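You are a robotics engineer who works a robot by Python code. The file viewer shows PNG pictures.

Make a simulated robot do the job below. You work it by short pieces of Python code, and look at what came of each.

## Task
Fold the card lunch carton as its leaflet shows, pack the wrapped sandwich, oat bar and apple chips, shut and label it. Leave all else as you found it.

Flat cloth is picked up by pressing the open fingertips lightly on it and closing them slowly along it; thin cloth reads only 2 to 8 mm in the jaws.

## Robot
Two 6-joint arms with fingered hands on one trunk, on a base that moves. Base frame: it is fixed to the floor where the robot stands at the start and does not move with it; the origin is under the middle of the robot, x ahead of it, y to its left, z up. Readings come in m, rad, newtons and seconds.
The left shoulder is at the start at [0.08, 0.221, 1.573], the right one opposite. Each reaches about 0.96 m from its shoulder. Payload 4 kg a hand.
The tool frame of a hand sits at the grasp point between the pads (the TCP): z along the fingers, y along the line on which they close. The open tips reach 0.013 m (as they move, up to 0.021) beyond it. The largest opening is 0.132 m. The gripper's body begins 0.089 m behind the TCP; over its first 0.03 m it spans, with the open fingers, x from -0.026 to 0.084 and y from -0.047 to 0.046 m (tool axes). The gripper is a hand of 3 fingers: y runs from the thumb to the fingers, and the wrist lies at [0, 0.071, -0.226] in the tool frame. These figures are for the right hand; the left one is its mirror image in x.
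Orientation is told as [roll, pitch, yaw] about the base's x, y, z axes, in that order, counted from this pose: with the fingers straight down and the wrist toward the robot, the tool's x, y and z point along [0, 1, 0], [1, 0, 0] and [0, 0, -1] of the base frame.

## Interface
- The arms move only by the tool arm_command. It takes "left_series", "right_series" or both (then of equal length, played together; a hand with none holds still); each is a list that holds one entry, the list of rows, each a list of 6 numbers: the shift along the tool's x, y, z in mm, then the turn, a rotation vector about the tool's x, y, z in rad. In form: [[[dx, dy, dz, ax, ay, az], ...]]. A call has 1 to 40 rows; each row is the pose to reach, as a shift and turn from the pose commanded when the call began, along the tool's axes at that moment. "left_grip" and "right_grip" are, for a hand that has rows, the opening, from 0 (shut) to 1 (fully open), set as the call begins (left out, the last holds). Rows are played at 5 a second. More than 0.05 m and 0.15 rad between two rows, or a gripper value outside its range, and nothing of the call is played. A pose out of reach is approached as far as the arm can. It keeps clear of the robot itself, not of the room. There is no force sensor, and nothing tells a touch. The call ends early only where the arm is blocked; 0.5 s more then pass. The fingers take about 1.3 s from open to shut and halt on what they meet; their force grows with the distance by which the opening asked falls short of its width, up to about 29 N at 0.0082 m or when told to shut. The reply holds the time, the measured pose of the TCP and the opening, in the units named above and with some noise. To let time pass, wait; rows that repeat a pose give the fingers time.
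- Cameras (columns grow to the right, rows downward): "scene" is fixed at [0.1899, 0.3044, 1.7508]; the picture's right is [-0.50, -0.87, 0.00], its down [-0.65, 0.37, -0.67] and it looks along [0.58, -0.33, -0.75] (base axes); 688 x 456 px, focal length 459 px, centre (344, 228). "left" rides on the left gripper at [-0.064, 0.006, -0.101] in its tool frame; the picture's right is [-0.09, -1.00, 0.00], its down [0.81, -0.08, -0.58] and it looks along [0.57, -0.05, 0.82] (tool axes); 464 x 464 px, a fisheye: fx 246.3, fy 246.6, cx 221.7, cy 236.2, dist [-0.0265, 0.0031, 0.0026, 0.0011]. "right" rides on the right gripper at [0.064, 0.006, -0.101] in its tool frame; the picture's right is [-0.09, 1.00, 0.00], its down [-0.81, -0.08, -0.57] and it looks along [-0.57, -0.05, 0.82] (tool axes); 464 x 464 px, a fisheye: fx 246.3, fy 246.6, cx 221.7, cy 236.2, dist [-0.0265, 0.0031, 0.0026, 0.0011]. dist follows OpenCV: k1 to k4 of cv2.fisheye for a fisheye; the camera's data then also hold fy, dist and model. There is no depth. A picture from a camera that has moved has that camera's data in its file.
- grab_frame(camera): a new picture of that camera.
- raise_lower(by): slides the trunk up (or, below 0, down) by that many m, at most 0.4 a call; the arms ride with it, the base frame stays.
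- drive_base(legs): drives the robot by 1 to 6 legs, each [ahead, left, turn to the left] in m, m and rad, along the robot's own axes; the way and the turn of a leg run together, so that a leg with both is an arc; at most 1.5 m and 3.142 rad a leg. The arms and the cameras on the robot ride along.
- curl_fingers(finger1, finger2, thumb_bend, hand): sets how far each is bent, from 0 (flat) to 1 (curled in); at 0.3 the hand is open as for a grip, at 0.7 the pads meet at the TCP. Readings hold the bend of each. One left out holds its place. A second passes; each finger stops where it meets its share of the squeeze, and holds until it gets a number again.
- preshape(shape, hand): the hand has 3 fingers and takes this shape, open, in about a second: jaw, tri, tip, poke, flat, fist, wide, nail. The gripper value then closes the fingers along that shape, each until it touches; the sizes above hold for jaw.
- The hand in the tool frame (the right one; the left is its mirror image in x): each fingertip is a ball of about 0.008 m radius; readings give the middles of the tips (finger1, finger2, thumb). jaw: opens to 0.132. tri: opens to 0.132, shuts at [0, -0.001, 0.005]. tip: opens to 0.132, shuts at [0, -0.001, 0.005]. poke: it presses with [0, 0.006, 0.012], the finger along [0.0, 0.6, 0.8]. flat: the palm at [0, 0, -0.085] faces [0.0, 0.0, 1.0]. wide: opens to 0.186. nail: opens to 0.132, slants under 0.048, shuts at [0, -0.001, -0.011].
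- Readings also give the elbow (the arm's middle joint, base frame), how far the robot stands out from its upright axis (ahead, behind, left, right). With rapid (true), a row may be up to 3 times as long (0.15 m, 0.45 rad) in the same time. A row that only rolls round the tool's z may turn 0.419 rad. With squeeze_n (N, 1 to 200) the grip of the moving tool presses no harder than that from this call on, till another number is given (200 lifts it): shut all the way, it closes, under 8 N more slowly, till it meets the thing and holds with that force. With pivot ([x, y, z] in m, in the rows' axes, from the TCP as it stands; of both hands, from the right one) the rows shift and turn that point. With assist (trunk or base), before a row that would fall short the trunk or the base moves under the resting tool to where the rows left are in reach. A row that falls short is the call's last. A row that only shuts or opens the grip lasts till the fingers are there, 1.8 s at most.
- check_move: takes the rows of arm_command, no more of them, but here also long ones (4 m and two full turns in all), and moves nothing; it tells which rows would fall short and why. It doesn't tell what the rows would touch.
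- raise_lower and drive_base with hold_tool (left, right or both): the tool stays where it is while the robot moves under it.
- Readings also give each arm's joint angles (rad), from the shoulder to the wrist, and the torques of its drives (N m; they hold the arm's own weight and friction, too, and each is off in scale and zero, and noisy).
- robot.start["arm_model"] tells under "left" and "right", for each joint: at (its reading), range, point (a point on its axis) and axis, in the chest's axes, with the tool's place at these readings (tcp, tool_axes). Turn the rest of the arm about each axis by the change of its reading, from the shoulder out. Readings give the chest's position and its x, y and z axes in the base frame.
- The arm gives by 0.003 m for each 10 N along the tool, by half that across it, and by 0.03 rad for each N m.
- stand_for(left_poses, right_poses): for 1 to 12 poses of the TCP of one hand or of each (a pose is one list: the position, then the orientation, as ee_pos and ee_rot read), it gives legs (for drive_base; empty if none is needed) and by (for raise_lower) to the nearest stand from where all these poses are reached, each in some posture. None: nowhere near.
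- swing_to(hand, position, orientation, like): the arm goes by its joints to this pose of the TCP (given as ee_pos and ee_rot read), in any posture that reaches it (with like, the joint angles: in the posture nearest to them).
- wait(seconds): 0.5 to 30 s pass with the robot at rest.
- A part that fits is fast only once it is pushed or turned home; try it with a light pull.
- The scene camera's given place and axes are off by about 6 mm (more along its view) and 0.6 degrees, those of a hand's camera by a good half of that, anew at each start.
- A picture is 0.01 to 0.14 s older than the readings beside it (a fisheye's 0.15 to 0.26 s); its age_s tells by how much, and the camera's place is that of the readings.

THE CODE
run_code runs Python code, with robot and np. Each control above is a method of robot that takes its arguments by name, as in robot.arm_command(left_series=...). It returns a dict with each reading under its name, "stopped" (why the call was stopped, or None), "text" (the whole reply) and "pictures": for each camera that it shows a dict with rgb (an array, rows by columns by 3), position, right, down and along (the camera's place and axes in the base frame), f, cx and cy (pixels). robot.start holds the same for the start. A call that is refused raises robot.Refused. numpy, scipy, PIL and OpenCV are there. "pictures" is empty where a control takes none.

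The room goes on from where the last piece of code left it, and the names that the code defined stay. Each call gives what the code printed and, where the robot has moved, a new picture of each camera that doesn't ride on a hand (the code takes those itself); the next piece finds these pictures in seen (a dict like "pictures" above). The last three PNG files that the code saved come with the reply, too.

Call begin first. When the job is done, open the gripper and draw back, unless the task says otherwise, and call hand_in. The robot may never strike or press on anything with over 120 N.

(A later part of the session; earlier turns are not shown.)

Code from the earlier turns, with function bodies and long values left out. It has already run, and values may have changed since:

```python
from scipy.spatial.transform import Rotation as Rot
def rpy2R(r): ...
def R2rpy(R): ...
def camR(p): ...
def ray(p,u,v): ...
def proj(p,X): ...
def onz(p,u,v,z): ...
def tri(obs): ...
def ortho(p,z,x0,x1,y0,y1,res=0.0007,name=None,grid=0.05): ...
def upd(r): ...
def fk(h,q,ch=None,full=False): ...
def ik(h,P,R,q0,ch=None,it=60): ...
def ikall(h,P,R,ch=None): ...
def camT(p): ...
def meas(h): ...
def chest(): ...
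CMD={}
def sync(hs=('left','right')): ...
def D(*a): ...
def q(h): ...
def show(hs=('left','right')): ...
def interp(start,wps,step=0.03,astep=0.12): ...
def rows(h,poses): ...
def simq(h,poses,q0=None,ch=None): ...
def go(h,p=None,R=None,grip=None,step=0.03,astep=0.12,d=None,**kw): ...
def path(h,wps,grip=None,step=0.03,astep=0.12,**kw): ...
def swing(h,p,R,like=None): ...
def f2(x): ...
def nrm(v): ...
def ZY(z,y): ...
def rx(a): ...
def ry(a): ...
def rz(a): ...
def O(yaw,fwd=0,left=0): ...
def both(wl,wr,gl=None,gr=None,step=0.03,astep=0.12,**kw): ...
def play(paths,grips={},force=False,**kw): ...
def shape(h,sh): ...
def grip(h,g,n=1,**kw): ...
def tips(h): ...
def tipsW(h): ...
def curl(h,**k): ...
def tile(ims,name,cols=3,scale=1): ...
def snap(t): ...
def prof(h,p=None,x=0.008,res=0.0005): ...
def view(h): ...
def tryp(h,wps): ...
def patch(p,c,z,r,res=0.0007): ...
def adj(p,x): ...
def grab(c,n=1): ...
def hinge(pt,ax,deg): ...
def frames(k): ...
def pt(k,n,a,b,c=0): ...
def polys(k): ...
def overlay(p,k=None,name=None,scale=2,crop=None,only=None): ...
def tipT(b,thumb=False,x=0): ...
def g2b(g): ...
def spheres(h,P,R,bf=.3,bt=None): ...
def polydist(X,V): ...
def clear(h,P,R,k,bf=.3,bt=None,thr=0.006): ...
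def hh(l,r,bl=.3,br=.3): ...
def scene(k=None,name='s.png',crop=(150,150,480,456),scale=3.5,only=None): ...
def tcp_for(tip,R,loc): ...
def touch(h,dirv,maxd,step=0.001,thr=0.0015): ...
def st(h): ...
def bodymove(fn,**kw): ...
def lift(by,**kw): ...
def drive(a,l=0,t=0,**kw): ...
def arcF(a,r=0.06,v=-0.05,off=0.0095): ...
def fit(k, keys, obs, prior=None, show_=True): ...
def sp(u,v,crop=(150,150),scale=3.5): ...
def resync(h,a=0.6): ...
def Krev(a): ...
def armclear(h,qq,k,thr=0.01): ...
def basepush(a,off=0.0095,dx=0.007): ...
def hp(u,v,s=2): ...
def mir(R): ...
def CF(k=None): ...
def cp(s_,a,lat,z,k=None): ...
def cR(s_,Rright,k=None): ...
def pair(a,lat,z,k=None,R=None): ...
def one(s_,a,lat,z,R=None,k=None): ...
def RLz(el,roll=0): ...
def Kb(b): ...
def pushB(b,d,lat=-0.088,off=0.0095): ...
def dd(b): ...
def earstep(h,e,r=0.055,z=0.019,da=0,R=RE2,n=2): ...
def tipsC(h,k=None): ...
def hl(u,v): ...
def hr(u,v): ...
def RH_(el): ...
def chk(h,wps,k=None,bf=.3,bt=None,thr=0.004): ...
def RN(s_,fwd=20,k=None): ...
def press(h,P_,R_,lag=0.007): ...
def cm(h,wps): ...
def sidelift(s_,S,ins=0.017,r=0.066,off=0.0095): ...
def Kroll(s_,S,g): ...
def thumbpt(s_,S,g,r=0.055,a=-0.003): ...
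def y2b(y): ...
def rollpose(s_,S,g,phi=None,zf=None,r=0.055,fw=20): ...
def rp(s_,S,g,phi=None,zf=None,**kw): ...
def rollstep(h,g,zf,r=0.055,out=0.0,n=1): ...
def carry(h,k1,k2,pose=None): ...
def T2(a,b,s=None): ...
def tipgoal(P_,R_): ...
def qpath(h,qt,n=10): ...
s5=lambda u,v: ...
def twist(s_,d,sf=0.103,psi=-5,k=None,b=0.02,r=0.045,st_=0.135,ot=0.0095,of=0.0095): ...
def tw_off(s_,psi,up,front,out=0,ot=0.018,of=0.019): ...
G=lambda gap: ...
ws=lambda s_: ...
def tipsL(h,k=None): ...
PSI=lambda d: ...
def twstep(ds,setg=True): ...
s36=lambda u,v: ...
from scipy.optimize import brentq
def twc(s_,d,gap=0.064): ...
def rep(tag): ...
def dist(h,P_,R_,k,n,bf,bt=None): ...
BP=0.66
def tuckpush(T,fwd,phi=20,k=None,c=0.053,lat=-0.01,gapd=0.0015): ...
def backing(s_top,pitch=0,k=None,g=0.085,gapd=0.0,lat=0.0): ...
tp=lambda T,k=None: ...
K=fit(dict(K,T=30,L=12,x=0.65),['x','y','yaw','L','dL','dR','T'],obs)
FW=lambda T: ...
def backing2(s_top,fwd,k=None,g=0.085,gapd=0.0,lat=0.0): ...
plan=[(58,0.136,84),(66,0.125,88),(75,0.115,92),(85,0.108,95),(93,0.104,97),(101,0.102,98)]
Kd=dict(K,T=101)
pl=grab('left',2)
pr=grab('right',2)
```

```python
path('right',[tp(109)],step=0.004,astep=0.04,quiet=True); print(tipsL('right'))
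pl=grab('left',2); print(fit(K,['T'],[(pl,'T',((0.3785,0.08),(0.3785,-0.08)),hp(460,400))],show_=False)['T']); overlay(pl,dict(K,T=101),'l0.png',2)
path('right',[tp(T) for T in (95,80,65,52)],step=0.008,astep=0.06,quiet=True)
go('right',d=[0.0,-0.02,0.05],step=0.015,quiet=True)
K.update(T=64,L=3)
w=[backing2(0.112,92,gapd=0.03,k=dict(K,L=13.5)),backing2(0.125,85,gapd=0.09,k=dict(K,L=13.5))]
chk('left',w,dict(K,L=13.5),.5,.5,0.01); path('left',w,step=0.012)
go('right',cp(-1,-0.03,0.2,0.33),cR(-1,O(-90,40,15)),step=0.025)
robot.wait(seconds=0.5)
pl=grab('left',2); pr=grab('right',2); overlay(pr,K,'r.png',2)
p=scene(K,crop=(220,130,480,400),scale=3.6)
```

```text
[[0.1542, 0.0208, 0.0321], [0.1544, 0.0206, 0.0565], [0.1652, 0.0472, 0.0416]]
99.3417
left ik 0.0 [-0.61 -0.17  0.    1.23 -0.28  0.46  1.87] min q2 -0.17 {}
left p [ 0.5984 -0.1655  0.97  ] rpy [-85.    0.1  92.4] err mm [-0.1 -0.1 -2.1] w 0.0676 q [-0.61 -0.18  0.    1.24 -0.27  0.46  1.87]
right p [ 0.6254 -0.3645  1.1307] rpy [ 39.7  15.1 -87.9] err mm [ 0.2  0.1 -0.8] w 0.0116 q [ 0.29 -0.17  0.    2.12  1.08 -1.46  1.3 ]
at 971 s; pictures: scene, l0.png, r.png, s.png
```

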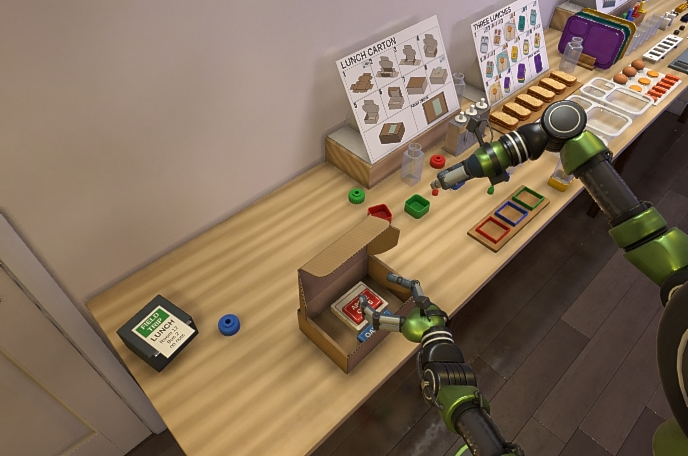

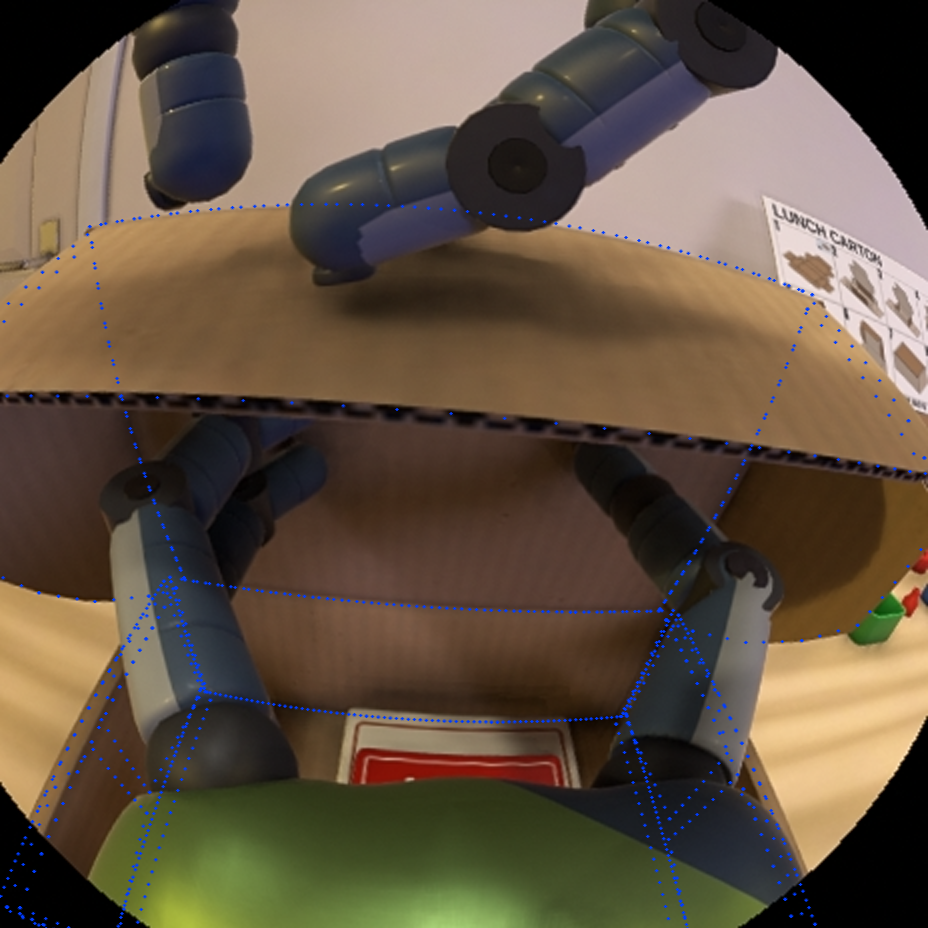

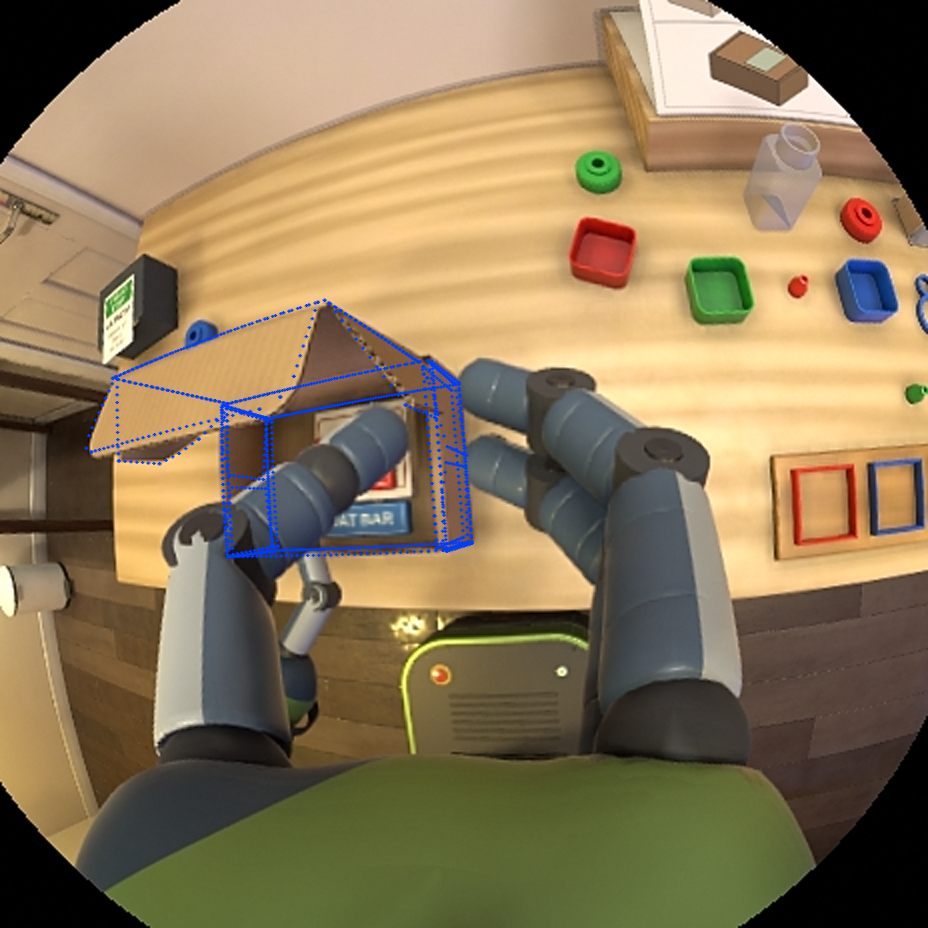

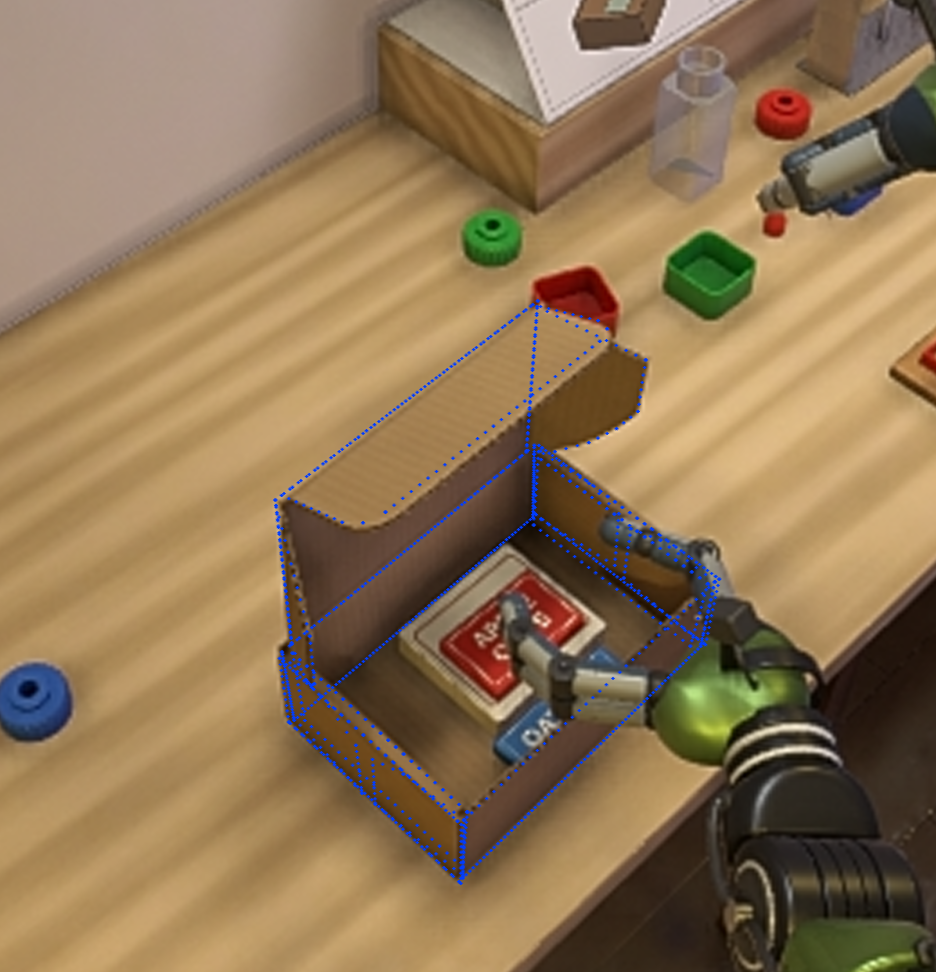

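```python
obs=[(p,'base',(-0.078,0.119),s36(460,882)),(p,'SL',(-0.078,0.1953),s36(462,816)),(p,'SL',(0.078,0.1953),s36(281,651)),(p,'base',(0.078,0.119),s36(288,722)),(p,'SR',(-0.078,-0.1953),s36(720,578)),
(p,'dR',(0.2745,-0.177),s36(648,361)),(p,'dR',(0.2245,-0.177),s36(640,411)),(p,'T',((0.3785,0.08),(0.3785,-0.08)),s36(490,438)),(p,'L',(0.3055,0.1065),s36(277,500)),(p,'L',(0.3055,-0.1065),s36(539,303)),
(pr,'L',(0.3055,-0.1065),hp(327,303)),(pr,'L',(0.3055,0.1065),hp(112,377)),(pr,'T',((0.3785,0.08),(0.3785,-0.08)),hp(180,433)),(pr,'SR',(-0.078,-0.1953),hp(455,551)),(pr,'SL',(-0.078,0.1953),hp(228,556)),(pr,'dL',(0.2245,0.177),hp(162,463))]
K=fit(K,['x','y','yaw','L','dL','dR','T'],obs)
GAP=0.066; BC=y2b(GAP/2)
def closepose(s_,L,d,psi=0,k=None,r=0.04,sf=0.11,st_=0.135,ot=0.0095,of=0.0095):
    k=dict(k or K); n='L' if s_>0 else 'R'; k['dL']=k['dR']=d; k['L']=L; h='left' if s_>0 else 'right'
    Pf=pt(k,'d'+n,0.156+sf,s_*(0.1065+r),-of); Lg=np.hypot(GAP,0.012)
    lat=brentq(lambda l:np.linalg.norm(Pf-pt(k,'L',0.156+st_,s_*l,-ot))-Lg,0.03,0.112)
    Pt=pt(k,'L',0.156+st_,s_*lat,-ot); e=nrm(Pf-Pt)
    dn=np.array([0,0,-1.]); z=nrm(dn-e*(dn@e)); z=Rot.from_rotvec(e*np.radians(psi)*s_).apply(z)
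    nf=frames(k)['d'+n][:3,2]; best=None
    for xf in (0.012,-0.012):
        et=nrm(np.array([xf,GAP,0])); A=np.c_[e,z,np.cross(e,z)]; Bm=np.c_[et,[0,0,1],np.cross(et,[0,0,1])]
        R=A@Bm.T; P_=Pt-R@np.array([0,-GAP/2,0.0045]); oth=-(R@np.array([-2*xf,0,0]))@nf
        if best is None or oth>best[0]: best=(oth,P_,R)
    return best[1],best[2],k,lat,best[0]
ch=(chest()[0]+np.array([0.02,0,-0.03]),chest()[1])
for L,d in ((4,55),(6,75),(10,94),(25,94),(40,94),(56,94)):
    for psi in (0,20,40):
        P_,R_,k,lat,oth=closepose(-1,L,d,psi); qq,e=ik('right',P_,R_,[0.1,0.3,0,1.7,0.9,-1.6,1.3],ch)
        print(L,d,psi,'lat',round(lat,3),'oth',round(oth,3),'z',R_[:,2].round(2),qq.round(2),round(e,3),clear('right',P_,R_,k,BC,BC,0.006))
```

```text
{'x': 0.6484, 'y': -0.1659, 'yaw': 2.114, 'L': 3.8464, 'dL': 62.6743, 'dR': 62.9134, 'T': 65.5789} res [ 0.1 -0.4  0.1  1.2  0.1  0.9  0.2 -0.8  0.1 -0.6  0.2 -0.1 -0.1  0.1  0.3  0.8 -0.5  0.8 -0.9  0.5 -0.9  0.9  0.8 -0.3 -3.  -0.5  0.4  0.  -0.1  0.2]
4 55 0 lat 0.087 oth 0.021 z [ 0.22  0.33 -0.92] [ 0.06  0.17  0.    1.54  1.   -1.24  1.85] 0.0 {'L': ('thd', 0), 'T': ('thd', 0), 'dR': ('f2tip', 1)}
4 55 20 lat 0.087 oth 0.018 z [-0.08  0.5  -0.86] [ 0.14  0.38  0.    1.2   1.18 -1.48  1.88] 0.0 {'L': ('thtip', 1), 'T': ('thd', 4), 'dR': ('f2tip', 1)}
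4 55 40 lat 0.087 oth 0.014 z [-0.37  0.6  -0.7 ] [ 0.16  0.71  0.    0.51  1.31 -1.63  1.75] 0.0 {'L': ('thtip', 1), 'dR': ('f2tip', 1)}
6 75 0 lat 0.084 oth 0.019 z [ 0.29  0.3  -0.91] [ 0.02  0.08  0.    1.65  0.94 -1.05  1.98] 0.0 {'L': ('thd', 1), 'T': ('thd', 1), 'dR': ('f2tip', 1)}
6 75 20 lat 0.084 oth 0.016 z [ 0.03  0.52 -0.85] [ 0.13  0.25  0.    1.38  1.18 -1.31  1.98] 0.0 {'L': ('thtip', 1), 'T': ('thd', 4), 'dR': ('f2tip', 1)}
6 75 40 lat 0.084 oth 0.011 z [-0.24  0.68 -0.7 ] [ 0.18  0.48  0.    0.91  1.38 -1.51  1.93] 0.0 {'L': ('thtip', 1), 'dR': ('f2tip', 1)}
10 94 0 lat 0.076 oth 0.015 z [ 0.36  0.31 -0.88] [-0.02 -0.    0.    1.71  0.94 -0.9   2.01] 0.0 {'L': ('thd', 1), 'T': ('thd', 1), 'dR': ('f2tip', 1)}
10 94 20 lat 0.076 oth 0.011 z [ 0.11  0.55 -0.83] [ 0.12  0.15  0.    1.47  1.22 -1.19  1.98] 0.0 {'L': ('thtip', 2), 'T': ('thd', 4), 'dR': ('f2tip', 1)}
10 94 40 lat 0.076 oth 0.006 z [-0.15  0.72 -0.67] [ 0.18  0.36  0.    1.06  1.43 -1.43  1.94] 0.0 {'L': ('thtip', 1), 'dR': ('f2tip', 1)}
25 94 0 lat 0.076 oth 0.013 z [ 0.43  0.47 -0.77] [ 0.08 -0.09  0.    1.66  1.34 -0.97  1.59] 0.0 {'L': ('thtip', 2), 'T': ('thd', 3), 'dR': ('f2tip', 1)}
25 94 20 lat 0.076 oth 0.008 z [ 0.15  0.67 -0.73] [ 0.18  0.1   0.    1.4   1.46 -1.32  1.68] 0.0 {'L': ('thtip', 1), 'T': ('thd', 6), 'dR': ('f2tip', 1)}
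25 94 40 lat 0.076 oth 0.002 z [-0.15  0.79 -0.59] [ 0.21  0.35  0.    0.95  1.57 -1.59  1.69] 0.0 {'L': ('thtip', 1), 'dR': ('f2tip', 1)}
40 94 0 lat 0.076 oth 0.009 z [ 0.39  0.65 -0.66] [ 0.19 -0.06  0.    1.47  1.59 -1.27  1.27] 0.0 {'L': ('thtip', 1), 'T': ('thd', 5), 'dR': ('f2tip', 1)}
40 94 20 lat 0.076 oth 0.003 z [ 0.07  0.78 -0.62] [ 0.23  0.17  0.    1.15  1.6  -1.58  1.41] 0.0 {'L': ('thtip', 1), 'dR': ('f2tip', 1)}
40 94 40 lat 0.076 oth -0.002 z [-0.25  0.83 -0.5 ] [ 0.23  0.33  0.    0.88  1.6  -1.62  1.8 ] 0.0 {'L': ('thtip', 1), 'dR': ('f2tip', 1)}
56 94 0 lat 0.076 oth 0.002 z [ 0.17  0.81 -0.57] [ 0.25  0.14  0.    1.06  1.62 -1.69  1.07] 0.0 {'L': ('thtip', 1), 'dR': ('f2tip', 1)}
56 94 20 lat 0.076 oth -0.001 z [-0.18  0.83 -0.53] [ 0.24  0.3   0.    0.83  1.6  -1.72  1.48] 0.0 {'L': ('thtip', 1), 'dR': ('f1tip', 1)}
56 94 40 lat 0.076 oth 0.006 z [-0.5   0.75 -0.44] [ 0.19  0.55  0.    0.43  1.5  -1.94  1.53] 0.034 {'L': ('thtip', 1), 'dR': ('f1tip', 1)}
at 971 s; pictures: none, as the robot has not moved
```

```python
Pn,Rn=np.array([0.565,-0.16,1.02]),cR(1,O(-90,56,0)); qn,e=ik('left',Pn,Rn,[-0.6,-0.3,0,1.85,0.38,-0.42,1.54]); print(qn.round(2),e)
print([clear('left',P_,R_,K,.5,.5,0.03) for P_,R_ in qpath('left',qn,8)])
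swing('left',Pn,Rn,qn)
w=[(np.array([0.55,-0.06,1.06]),cR(1,O(-90,48,0))),(cp(1,-0.05,0.2,0.31),cR(1,O(-90,40,15)))]
chk('left',w,K,.5,.5,0.02); path('left',w,step=0.03)
drive(0.02,0,hold_tool='both'); lift(-0.03,hold_tool='both')
for h in ('left','right'): curl(h,finger1=BC,finger2=BC,thumb_bend=BC)
def appr(s_):
    P_,R_=closepose(s_,K['L'],50,12,ot=0.019,of=0.012)[:2]; z=R_[:,2]
    return [(P_-z*0.10,R_),(P_-z*0.05,R_),(P_,R_)]
for s_,h in ((1,'left'),(-1,'right')): chk(h,appr(s_),K,BC,BC,0.012)
```

```text
[-0.57 -0.33  0.    1.85  0.54 -0.47  1.38] 1.6014272463071794e-05
[{}, {}, {}, {}, {}, {}, {}, {}]
left p [ 0.5648 -0.1615  1.0201] rpy [-55.9   0.1  92.1] err mm [0. 0. 0.] w 0.0676 q [-0.58 -0.34  0.    1.86  0.53 -0.46  1.4 ]
left ik 0.0 [ 0.31 -0.17  0.    2.05  1.11 -1.5   1.2 ] min q2 -0.41 {}
left p [0.5885 0.0322 1.1121] rpy [-40.2  14.8  91.9] err mm [-2.5  0.1  0.6] w 0.0676 q [ 0.31 -0.19  0.    2.07  1.11 -1.5   1.19]
chest [ 0.1103 -0.1992  1.5665] heading [0.1529, -0.1685, 0.301]
chest [ 0.1121 -0.1995  1.5396] heading [0.153, -0.1685, 0.301]
left ik 0.0 [ 0.1   0.31  0.    1.32  1.11 -1.33  1.89] min q2 -0.15 {'L': ('thtip', 10), 'T': ('thtip', 10), 'dL': ('thtip', 11)}
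right ik 0.0 [ 0.12  0.26  0.    1.39  1.09 -1.3   1.93] min q2 -0.13 {'L': ('thtip', 10), 'T': ('thtip', 10), 'dR': ('thtip', 11)}
at 979 s; pictures: scene
```

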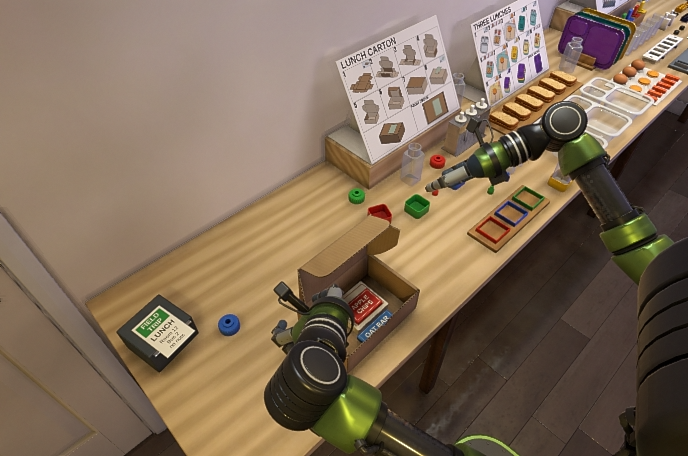

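```python
both(appr(1)[:2],appr(-1)[:2],step=0.025)
for h in ('left','right'): resync(h,0.8)
both(appr(1)[2:],appr(-1)[2:],step=0.008)
print(tipsL('left'),tipsL('right'))
pl=grab('left',2); pr=grab('right',2); overlay(pl,K,'l.png',2); overlay(pr,K,'r.png',2)
p=scene(K,crop=(220,130,480,400),scale=3.6)
```

```text
left p [ 0.7153 -0.0191  1.0523] rpy [  7.   24.8 122.3] err mm [-0.9 -0.1  0.7] w 0.0541 q [ 0.14  0.29  0.    1.5   1.09 -1.44  2.  ]
right p [ 0.7271 -0.3064  1.0503] rpy [  -7.5   24.9 -118.4] err mm [ 0.2  1.  -1.3] w 0.0522 q [ 0.17  0.25  0.    1.55  1.08 -1.41  2.03]
left p [ 0.7205 -0.0398  1.0054] rpy [  7.6  24.9 123. ] err mm [-1.5  0.2 -1.3] w 0.0541 q [ 0.1   0.29  0.    1.36  1.1  -1.34  1.9 ]
right p [ 0.7302 -0.2857  1.0071] rpy [  -7.5   24.9 -118.4] err mm [-0.9  0.3  0.4] w 0.0522 q [ 0.13  0.25  0.    1.42  1.09 -1.31  1.93]
[[0.1044, 0.1528, 0.0044], [0.1088, 0.1406, 0.0244], [0.1351, 0.0942, -0.0184]] [[0.1053, -0.1513, 0.0026], [0.1095, -0.1396, 0.0232], [0.1367, -0.0944, -0.0186]]
at 983 s; pictures: scene, l.png, r.png, s.png
```

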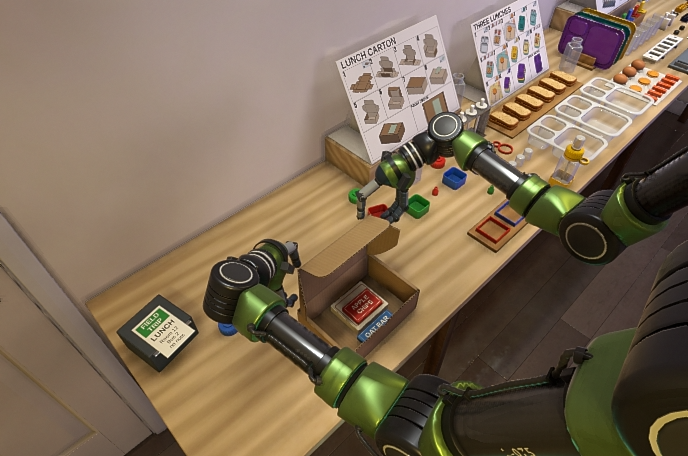

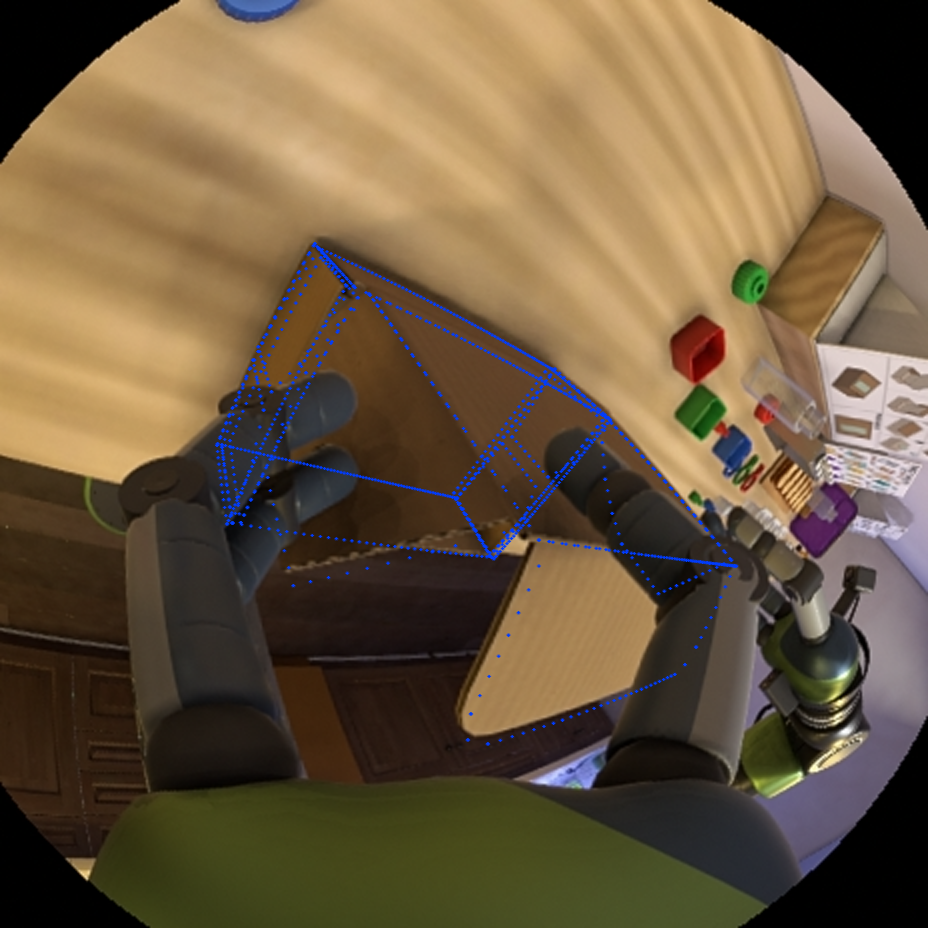

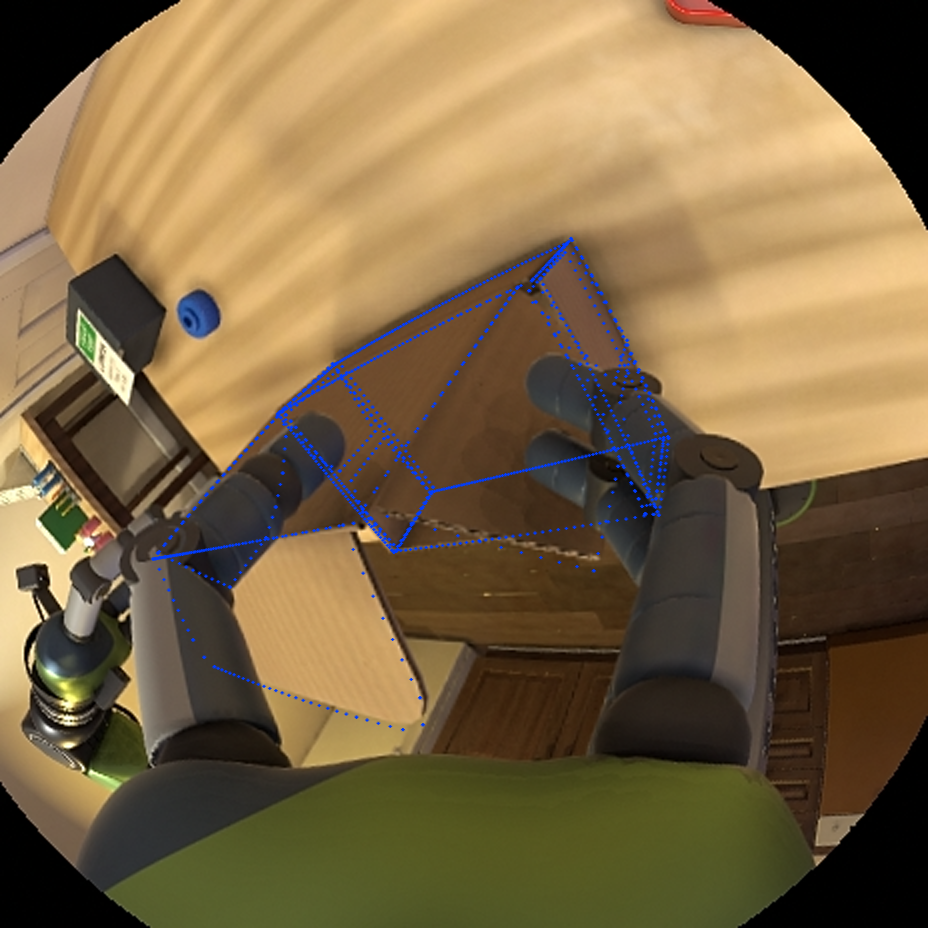

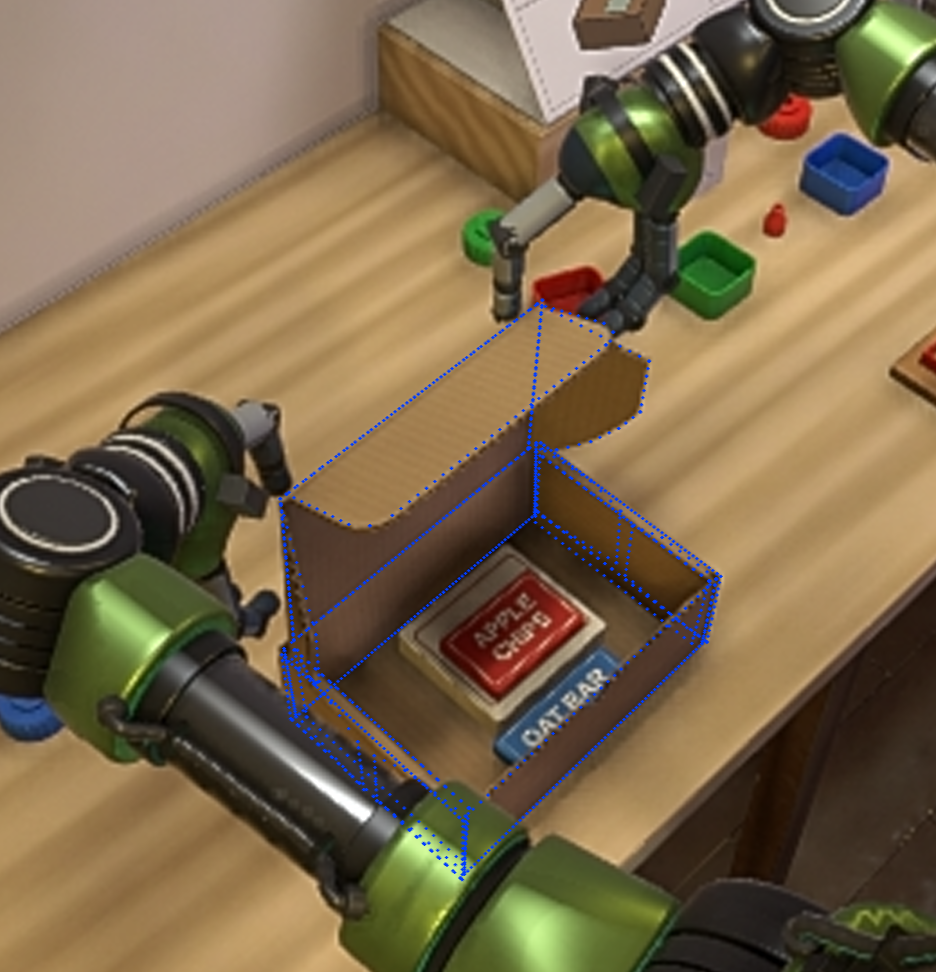

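```python
def clstep(LD,psi=10,**kw):
    both([closepose(1,L,d,psi,**kw)[:2] for L,d in LD],[closepose(-1,L,d,psi,**kw)[:2] for L,d in LD],step=0.005,astep=0.05,quiet=True)
    k=dict(K,L=LD[-1][0])
    for h in ('left','right'):
        t=tipsL(h,k); f=t[1]; print(LD[-1],h,t,'d~',round(np.degrees(np.arctan2(f[2],abs(f[1])-0.1065))+np.degrees(np.arcsin(0.0095/np.hypot(f[2],abs(f[1])-0.1065))),1),'lag',((CMD[h][0]-meas(h)[0])*1000).round(1))
def look(k):
    global pl,pr,p
    pl=grab('left',2); pr=grab('right',2); overlay(pl,k,'l.png',2); overlay(pr,k,'r.png',2)
    p=scene(k,crop=(220,130,480,400),scale=3.6)
clstep([(4,62),(6,75),(9,88),(12,97)]); clstep([(18,98),(25,98)])
look(dict(K,L=25,dL=95,dR=95))
```

```text
(12, 97) left [[0.1047, 0.1262, 0.0254], [0.1084, 0.1122, 0.044], [0.1363, 0.0737, -0.0083]] d~ 95.0 lag [ 2.2 -0.5  0.3]
(12, 97) right [[0.1051, -0.1246, 0.0211], [0.1103, -0.1127, 0.0426], [0.1365, -0.0733, -0.0108]] d~ 94.5 lag [-0.5 -0.7 -0.5]
(25, 98) left [[0.1021, 0.1222, 0.0237], [0.1112, 0.1139, 0.0445], [0.1354, 0.076, -0.0081]] d~ 92.7 lag [ 0.8  0.5 -0.9]
(25, 98) right [[0.1017, -0.1227, 0.0206], [0.1114, -0.1083, 0.0378], [0.1362, -0.0768, -0.0104]] d~ 101.8 lag [-1.   0.5 -1.2]
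at 989 s; pictures: scene, l.png, r.png, s.png
```

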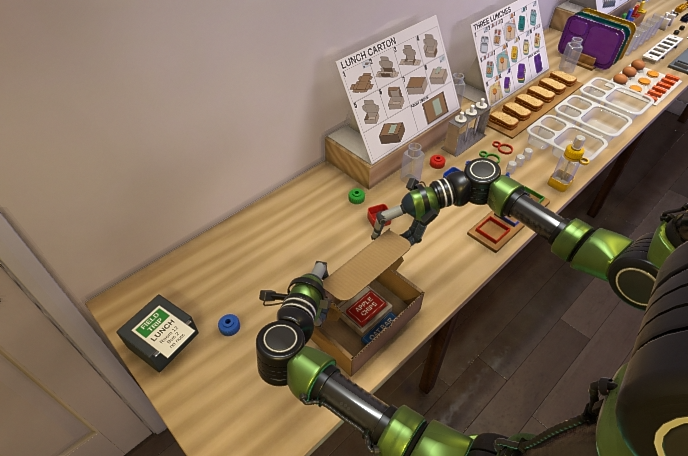

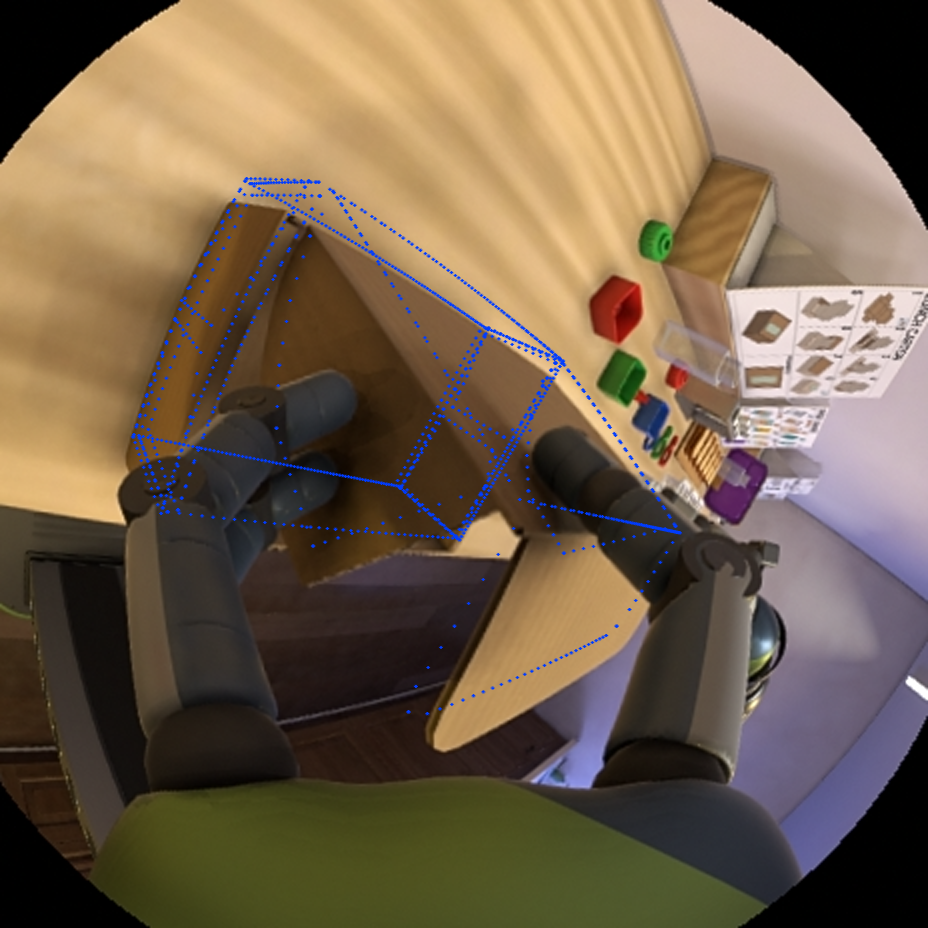

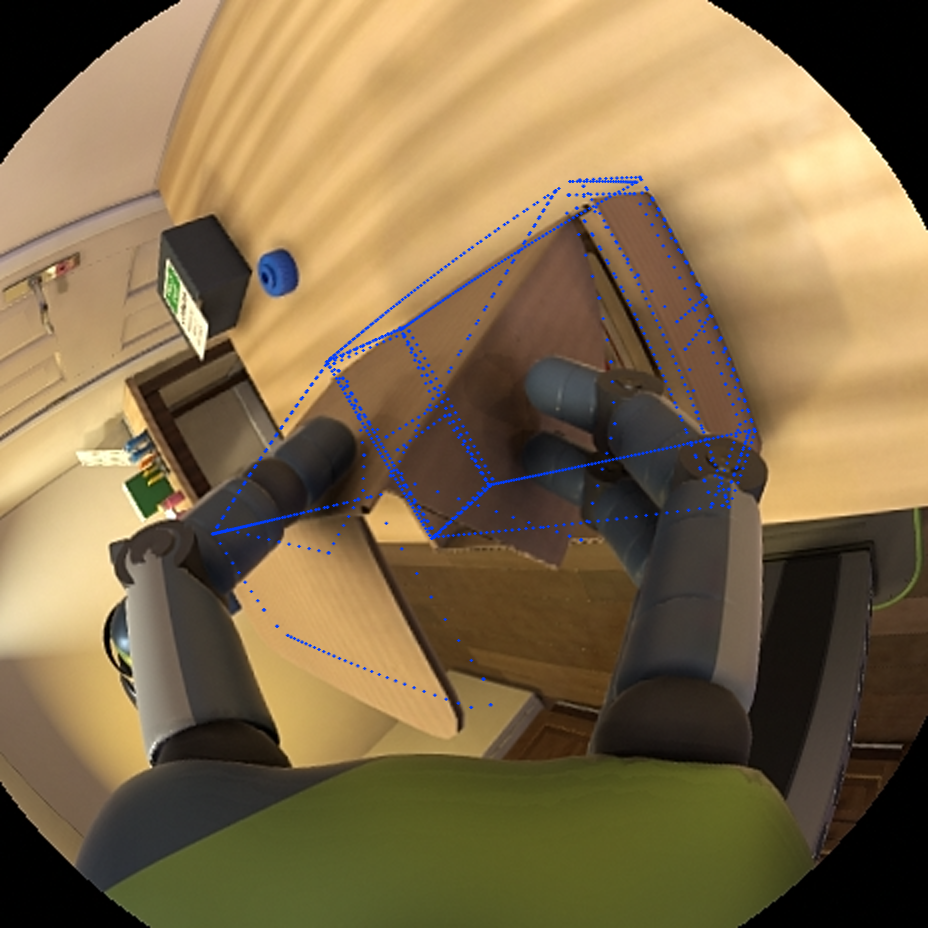

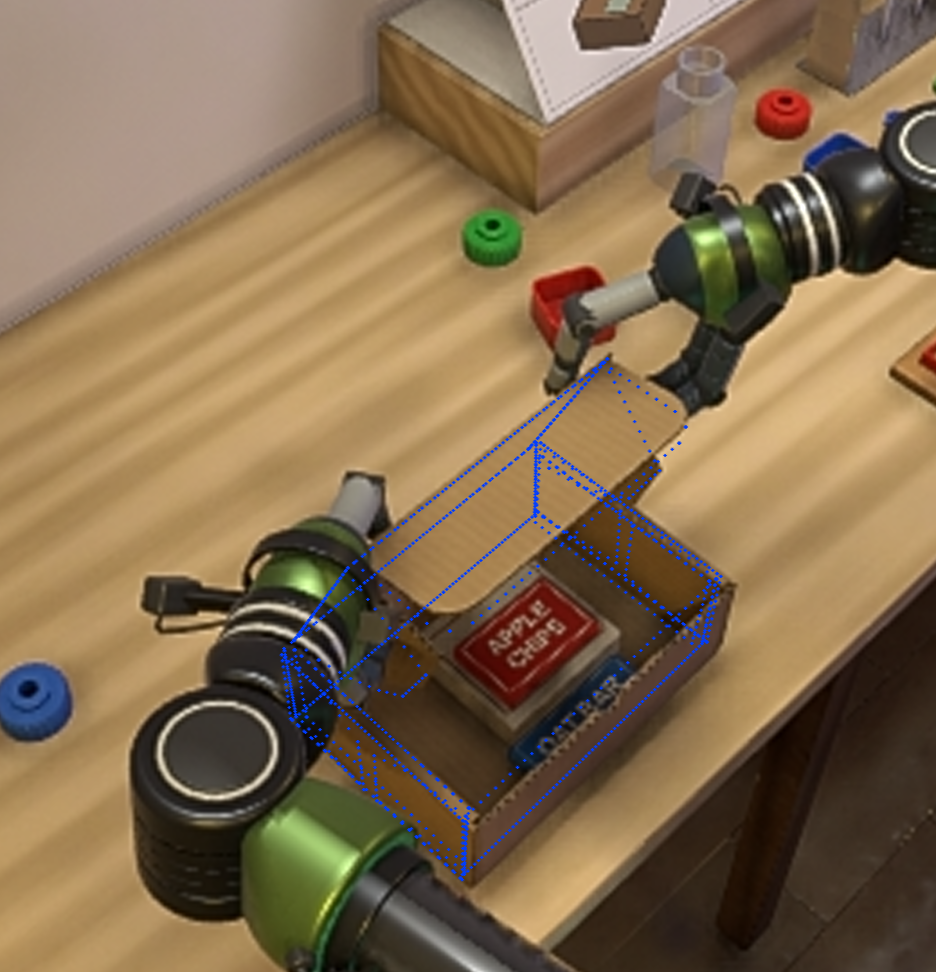

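```python
obs=[(p,'base',(-0.078,0.119),s36(472,884)),(p,'SL',(-0.078,0.1953),s36(474,824)),(p,'SR',(-0.078,-0.1953),s36(737,585)),(p,'L',(0.3055,-0.1065),s36(606,355)),(p,'T',((0.3785,0.08),(0.3785,-0.08)),s36(570,531)),(p,'dR',(0.2745,-0.177),s36(661,464)),
(pl,'base',(0.078,0.119),hp(229,203)),(pl,'SL',(0.078,0.1953),hp(284,210)),(pl,'L',(0.3055,0.1065),hp(521,537)),(pl,'dL',(0.2745,0.177),hp(309,584)),(pl,'L',(0.156,0.1065),hp(313,229)),
(pr,'base',(0.078,-0.119),hp(649,193)),(pr,'SR',(0.078,-0.1953),hp(593,199)),(pr,'L',(0.3055,-0.1065),hp(366,511)),(pr,'dR',(0.2745,-0.177),hp(560,568)),(pr,'L',(0.156,-0.1065),hp(571,218))]
K=fit(dict(K,L=22,dL=95,dR=95),['x','y','yaw','B','L','dL','dR','T'],obs)
print(tipsL('left'),tipsL('right'))
```

```text
{'x': 0.6364, 'y': -0.1673, 'yaw': 3.341, 'B': 90.165, 'L': 18.0806, 'dL': 92.1446, 'dR': 100.5584, 'T': 63.5313} res [ 2.4  2.7  2.8  2.8 -0.7 -0.7  0.9 -0.2 -0.   0.1  1.7  0.3 -1.2  2.2  0.2  0.  -1.8  0.1  2.3 -1.4 -1.5  0.  -0.7 -1.5  0.6  1.5 -0.6  0.2  1.  -0.7 -0.6]
[[0.0942, 0.1225, 0.0153], [0.1016, 0.1147, 0.0369], [0.1303, 0.0759, -0.0127]] [[0.0957, -0.1224, 0.0171], [0.1039, -0.1076, 0.0348], [0.1324, -0.0768, -0.0118]]
at 989 s; pictures: none, as the robot has not moved
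```

```python
print(closepose(1,18,97,10,sf=0.101,st_=0.131)[0],CMD['left'][0],closepose(-1,18,97,10,sf=0.101,st_=0.131)[0],CMD['right'][0])
clstep([(24,98),(30,98),(36,97),(42,97)],sf=0.101,st_=0.131)
look(dict(K,L=42,dL=95,dR=95))
```

```text
[ 0.6589 -0.0651  0.9896] [ 0.6654 -0.0675  0.9909] [ 0.6706 -0.2662  0.9896] [ 0.6726 -0.2628  0.9909]
(42, 97) left [[0.0887, 0.1174, 0.0259], [0.1033, 0.1109, 0.0424], [0.1352, 0.0787, -0.0091]] d~ 97.0 lag [ 3.4 -0.6 -0.8]
(42, 97) right [[0.0865, -0.1169, 0.022], [0.1002, -0.1135, 0.0422], [0.1302, -0.0827, -0.0093]] d~ 93.4 lag [-0.1  1.  -0.9]
at 992 s; pictures: scene, l.png, r.png, s.png
```

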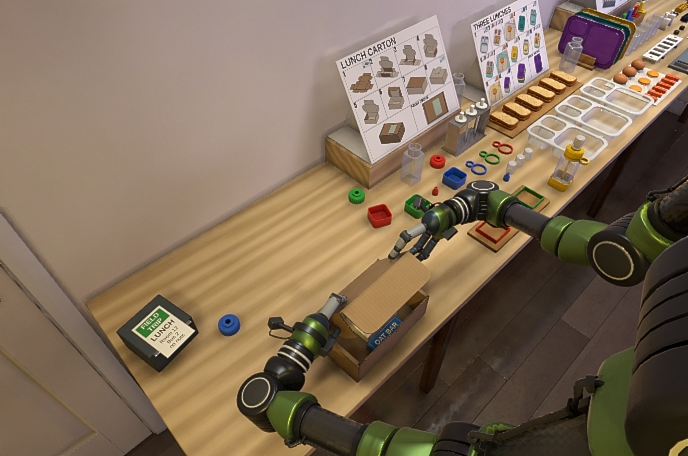

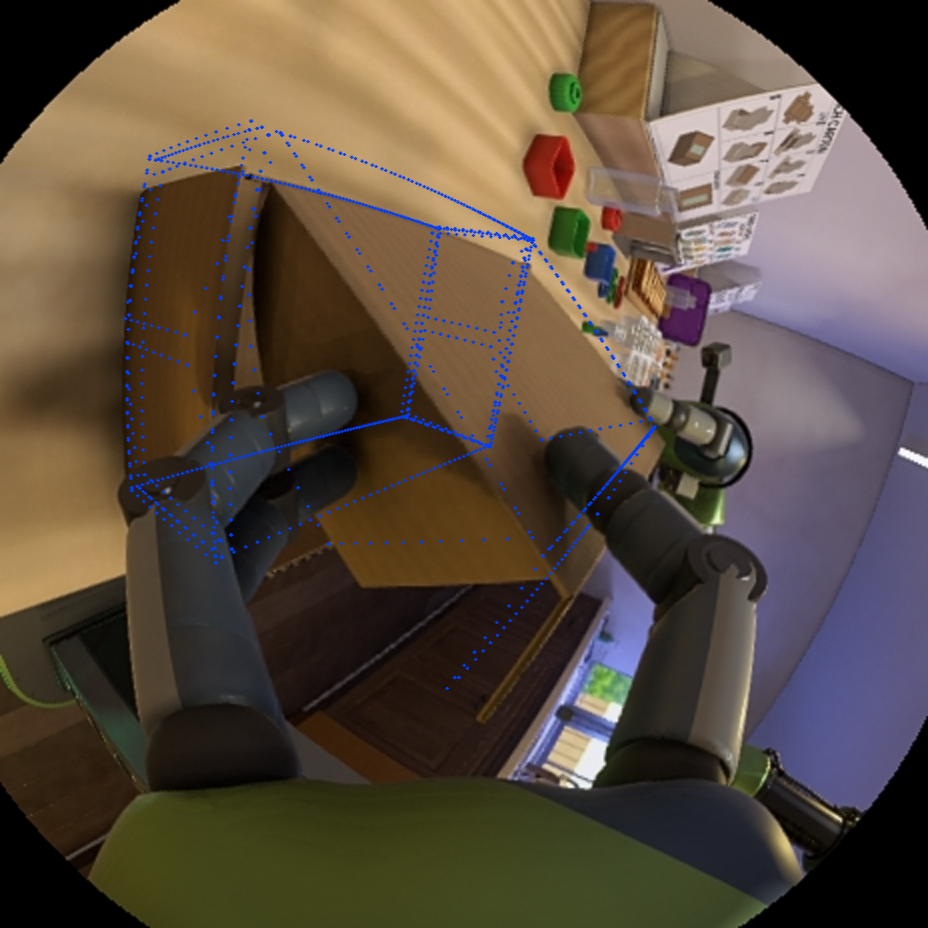

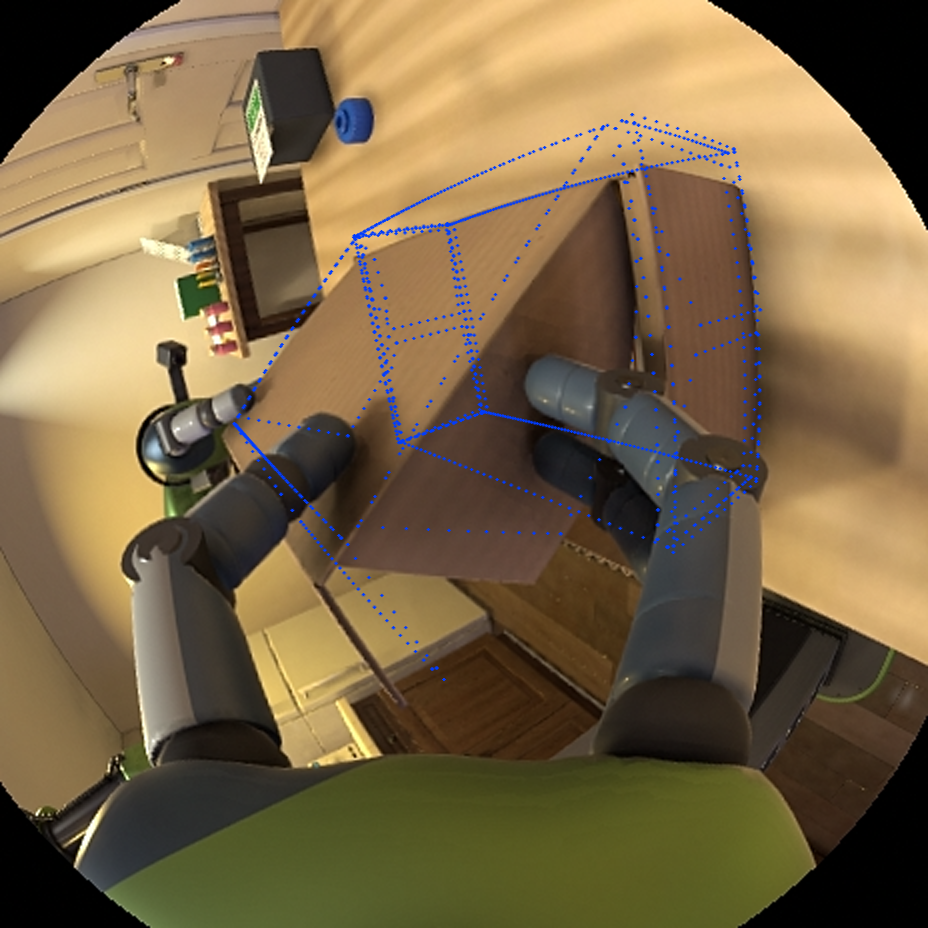

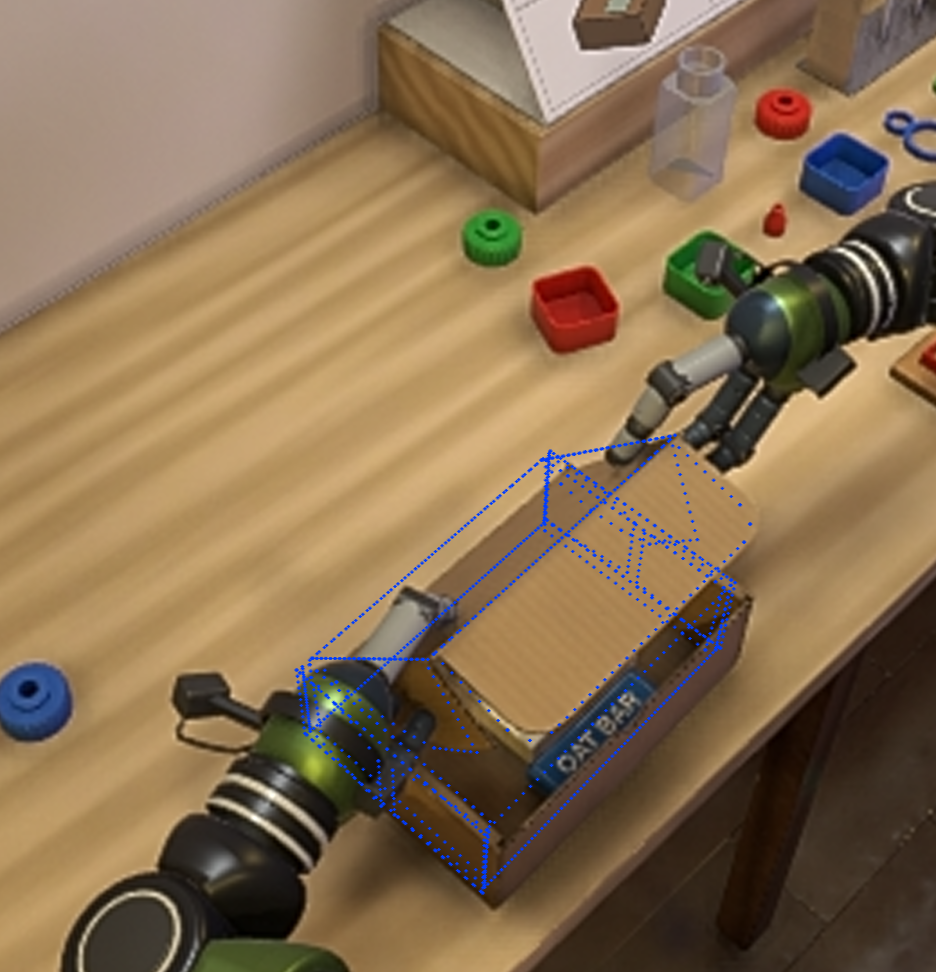

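```python
obs=[(p,'base',(-0.078,0.119),s36(496,907)),(p,'SL',(-0.078,0.1953),s36(499,846)),(p,'SR',(-0.078,-0.1953),s36(752,598)),(p,'L',(0.3055,-0.1065),s36(679,436)),(p,'L',(0.3055,0.1065),s36(433,655)),(p,'T',((0.3785,0.08),(0.3785,-0.08)),s36(640,650)),
(pl,'base',(0.078,0.119),hp(140,192)),(pl,'SL',(0.078,0.1953),hp(241,167)),(pl,'L',(0.3055,0.1065),hp(566,597)),(pl,'dL',(0.2745,0.177),hp(362,587)),(pl,'L',(0.156,0.1065),hp(273,181)),
(pr,'base',(0.078,-0.119),hp(741,187)),(pr,'SR',(0.078,-0.1953),hp(641,168)),(pr,'L',(0.3055,-0.1065),hp(322,583)),(pr,'dR',(0.2745,-0.177),hp(535,582)),(pr,'L',(0.156,-0.1065),hp(612,179))]
K=fit(dict(K,L=35,dL=95,dR=95),['x','y','yaw','B','L','dL','dR','T'],obs)
print(tipsL('left'),tipsL('right'))
for s_,h in ((1,'left'),(-1,'right')): print(closepose(s_,K['L'],96,10,sf=0.09,st_=0.124)[0],CMD[h][0])
for L in (45,57):
    P_,R_,k,_,_=closepose(-1,L,95,8,sf=0.095,st_=0.126,r=0.035); print(clear('right',P_,R_,k,BC,BC,0.012))
```

```text
{'x': 0.6193, 'y': -0.1671, 'yaw': 2.9202, 'B': 90.8649, 'L': 35.9586, 'dL': 99.5784, 'dR': 94.9334, 'T': 58.7656} res [ 0.8  1.9  1.2  2.4  1.1  0.6  1.8 -0.6  0.4  1.1 -0.  -0.2 -0.8 -1.  -0.1  0.5 -0.9 -0.4 -0.7 -2.2 -0.4  0.6 -0.   0.6 -1.5 -0.   0.9 -0.3  0.5  0.6 -0.5]
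[[0.0756, 0.1164, 0.0203], [0.0885, 0.1097, 0.038], [0.125, 0.0776, -0.0104]] [[0.0727, -0.118, 0.0148], [0.0845, -0.1147, 0.0362], [0.1194, -0.0838, -0.012]]
[ 0.6168 -0.0639  0.96  ] [ 0.6222 -0.0681  0.9592]
[ 0.6273 -0.27    0.96  ] [ 0.6338 -0.2674  0.9592]
{'L': ('thtip', 1), 'dR': ('f1tip', 0)}
{'L': ('thtip', 1), 'dR': ('f1tip', 1)}
at 992 s; pictures: none, as the robot has not moved
```

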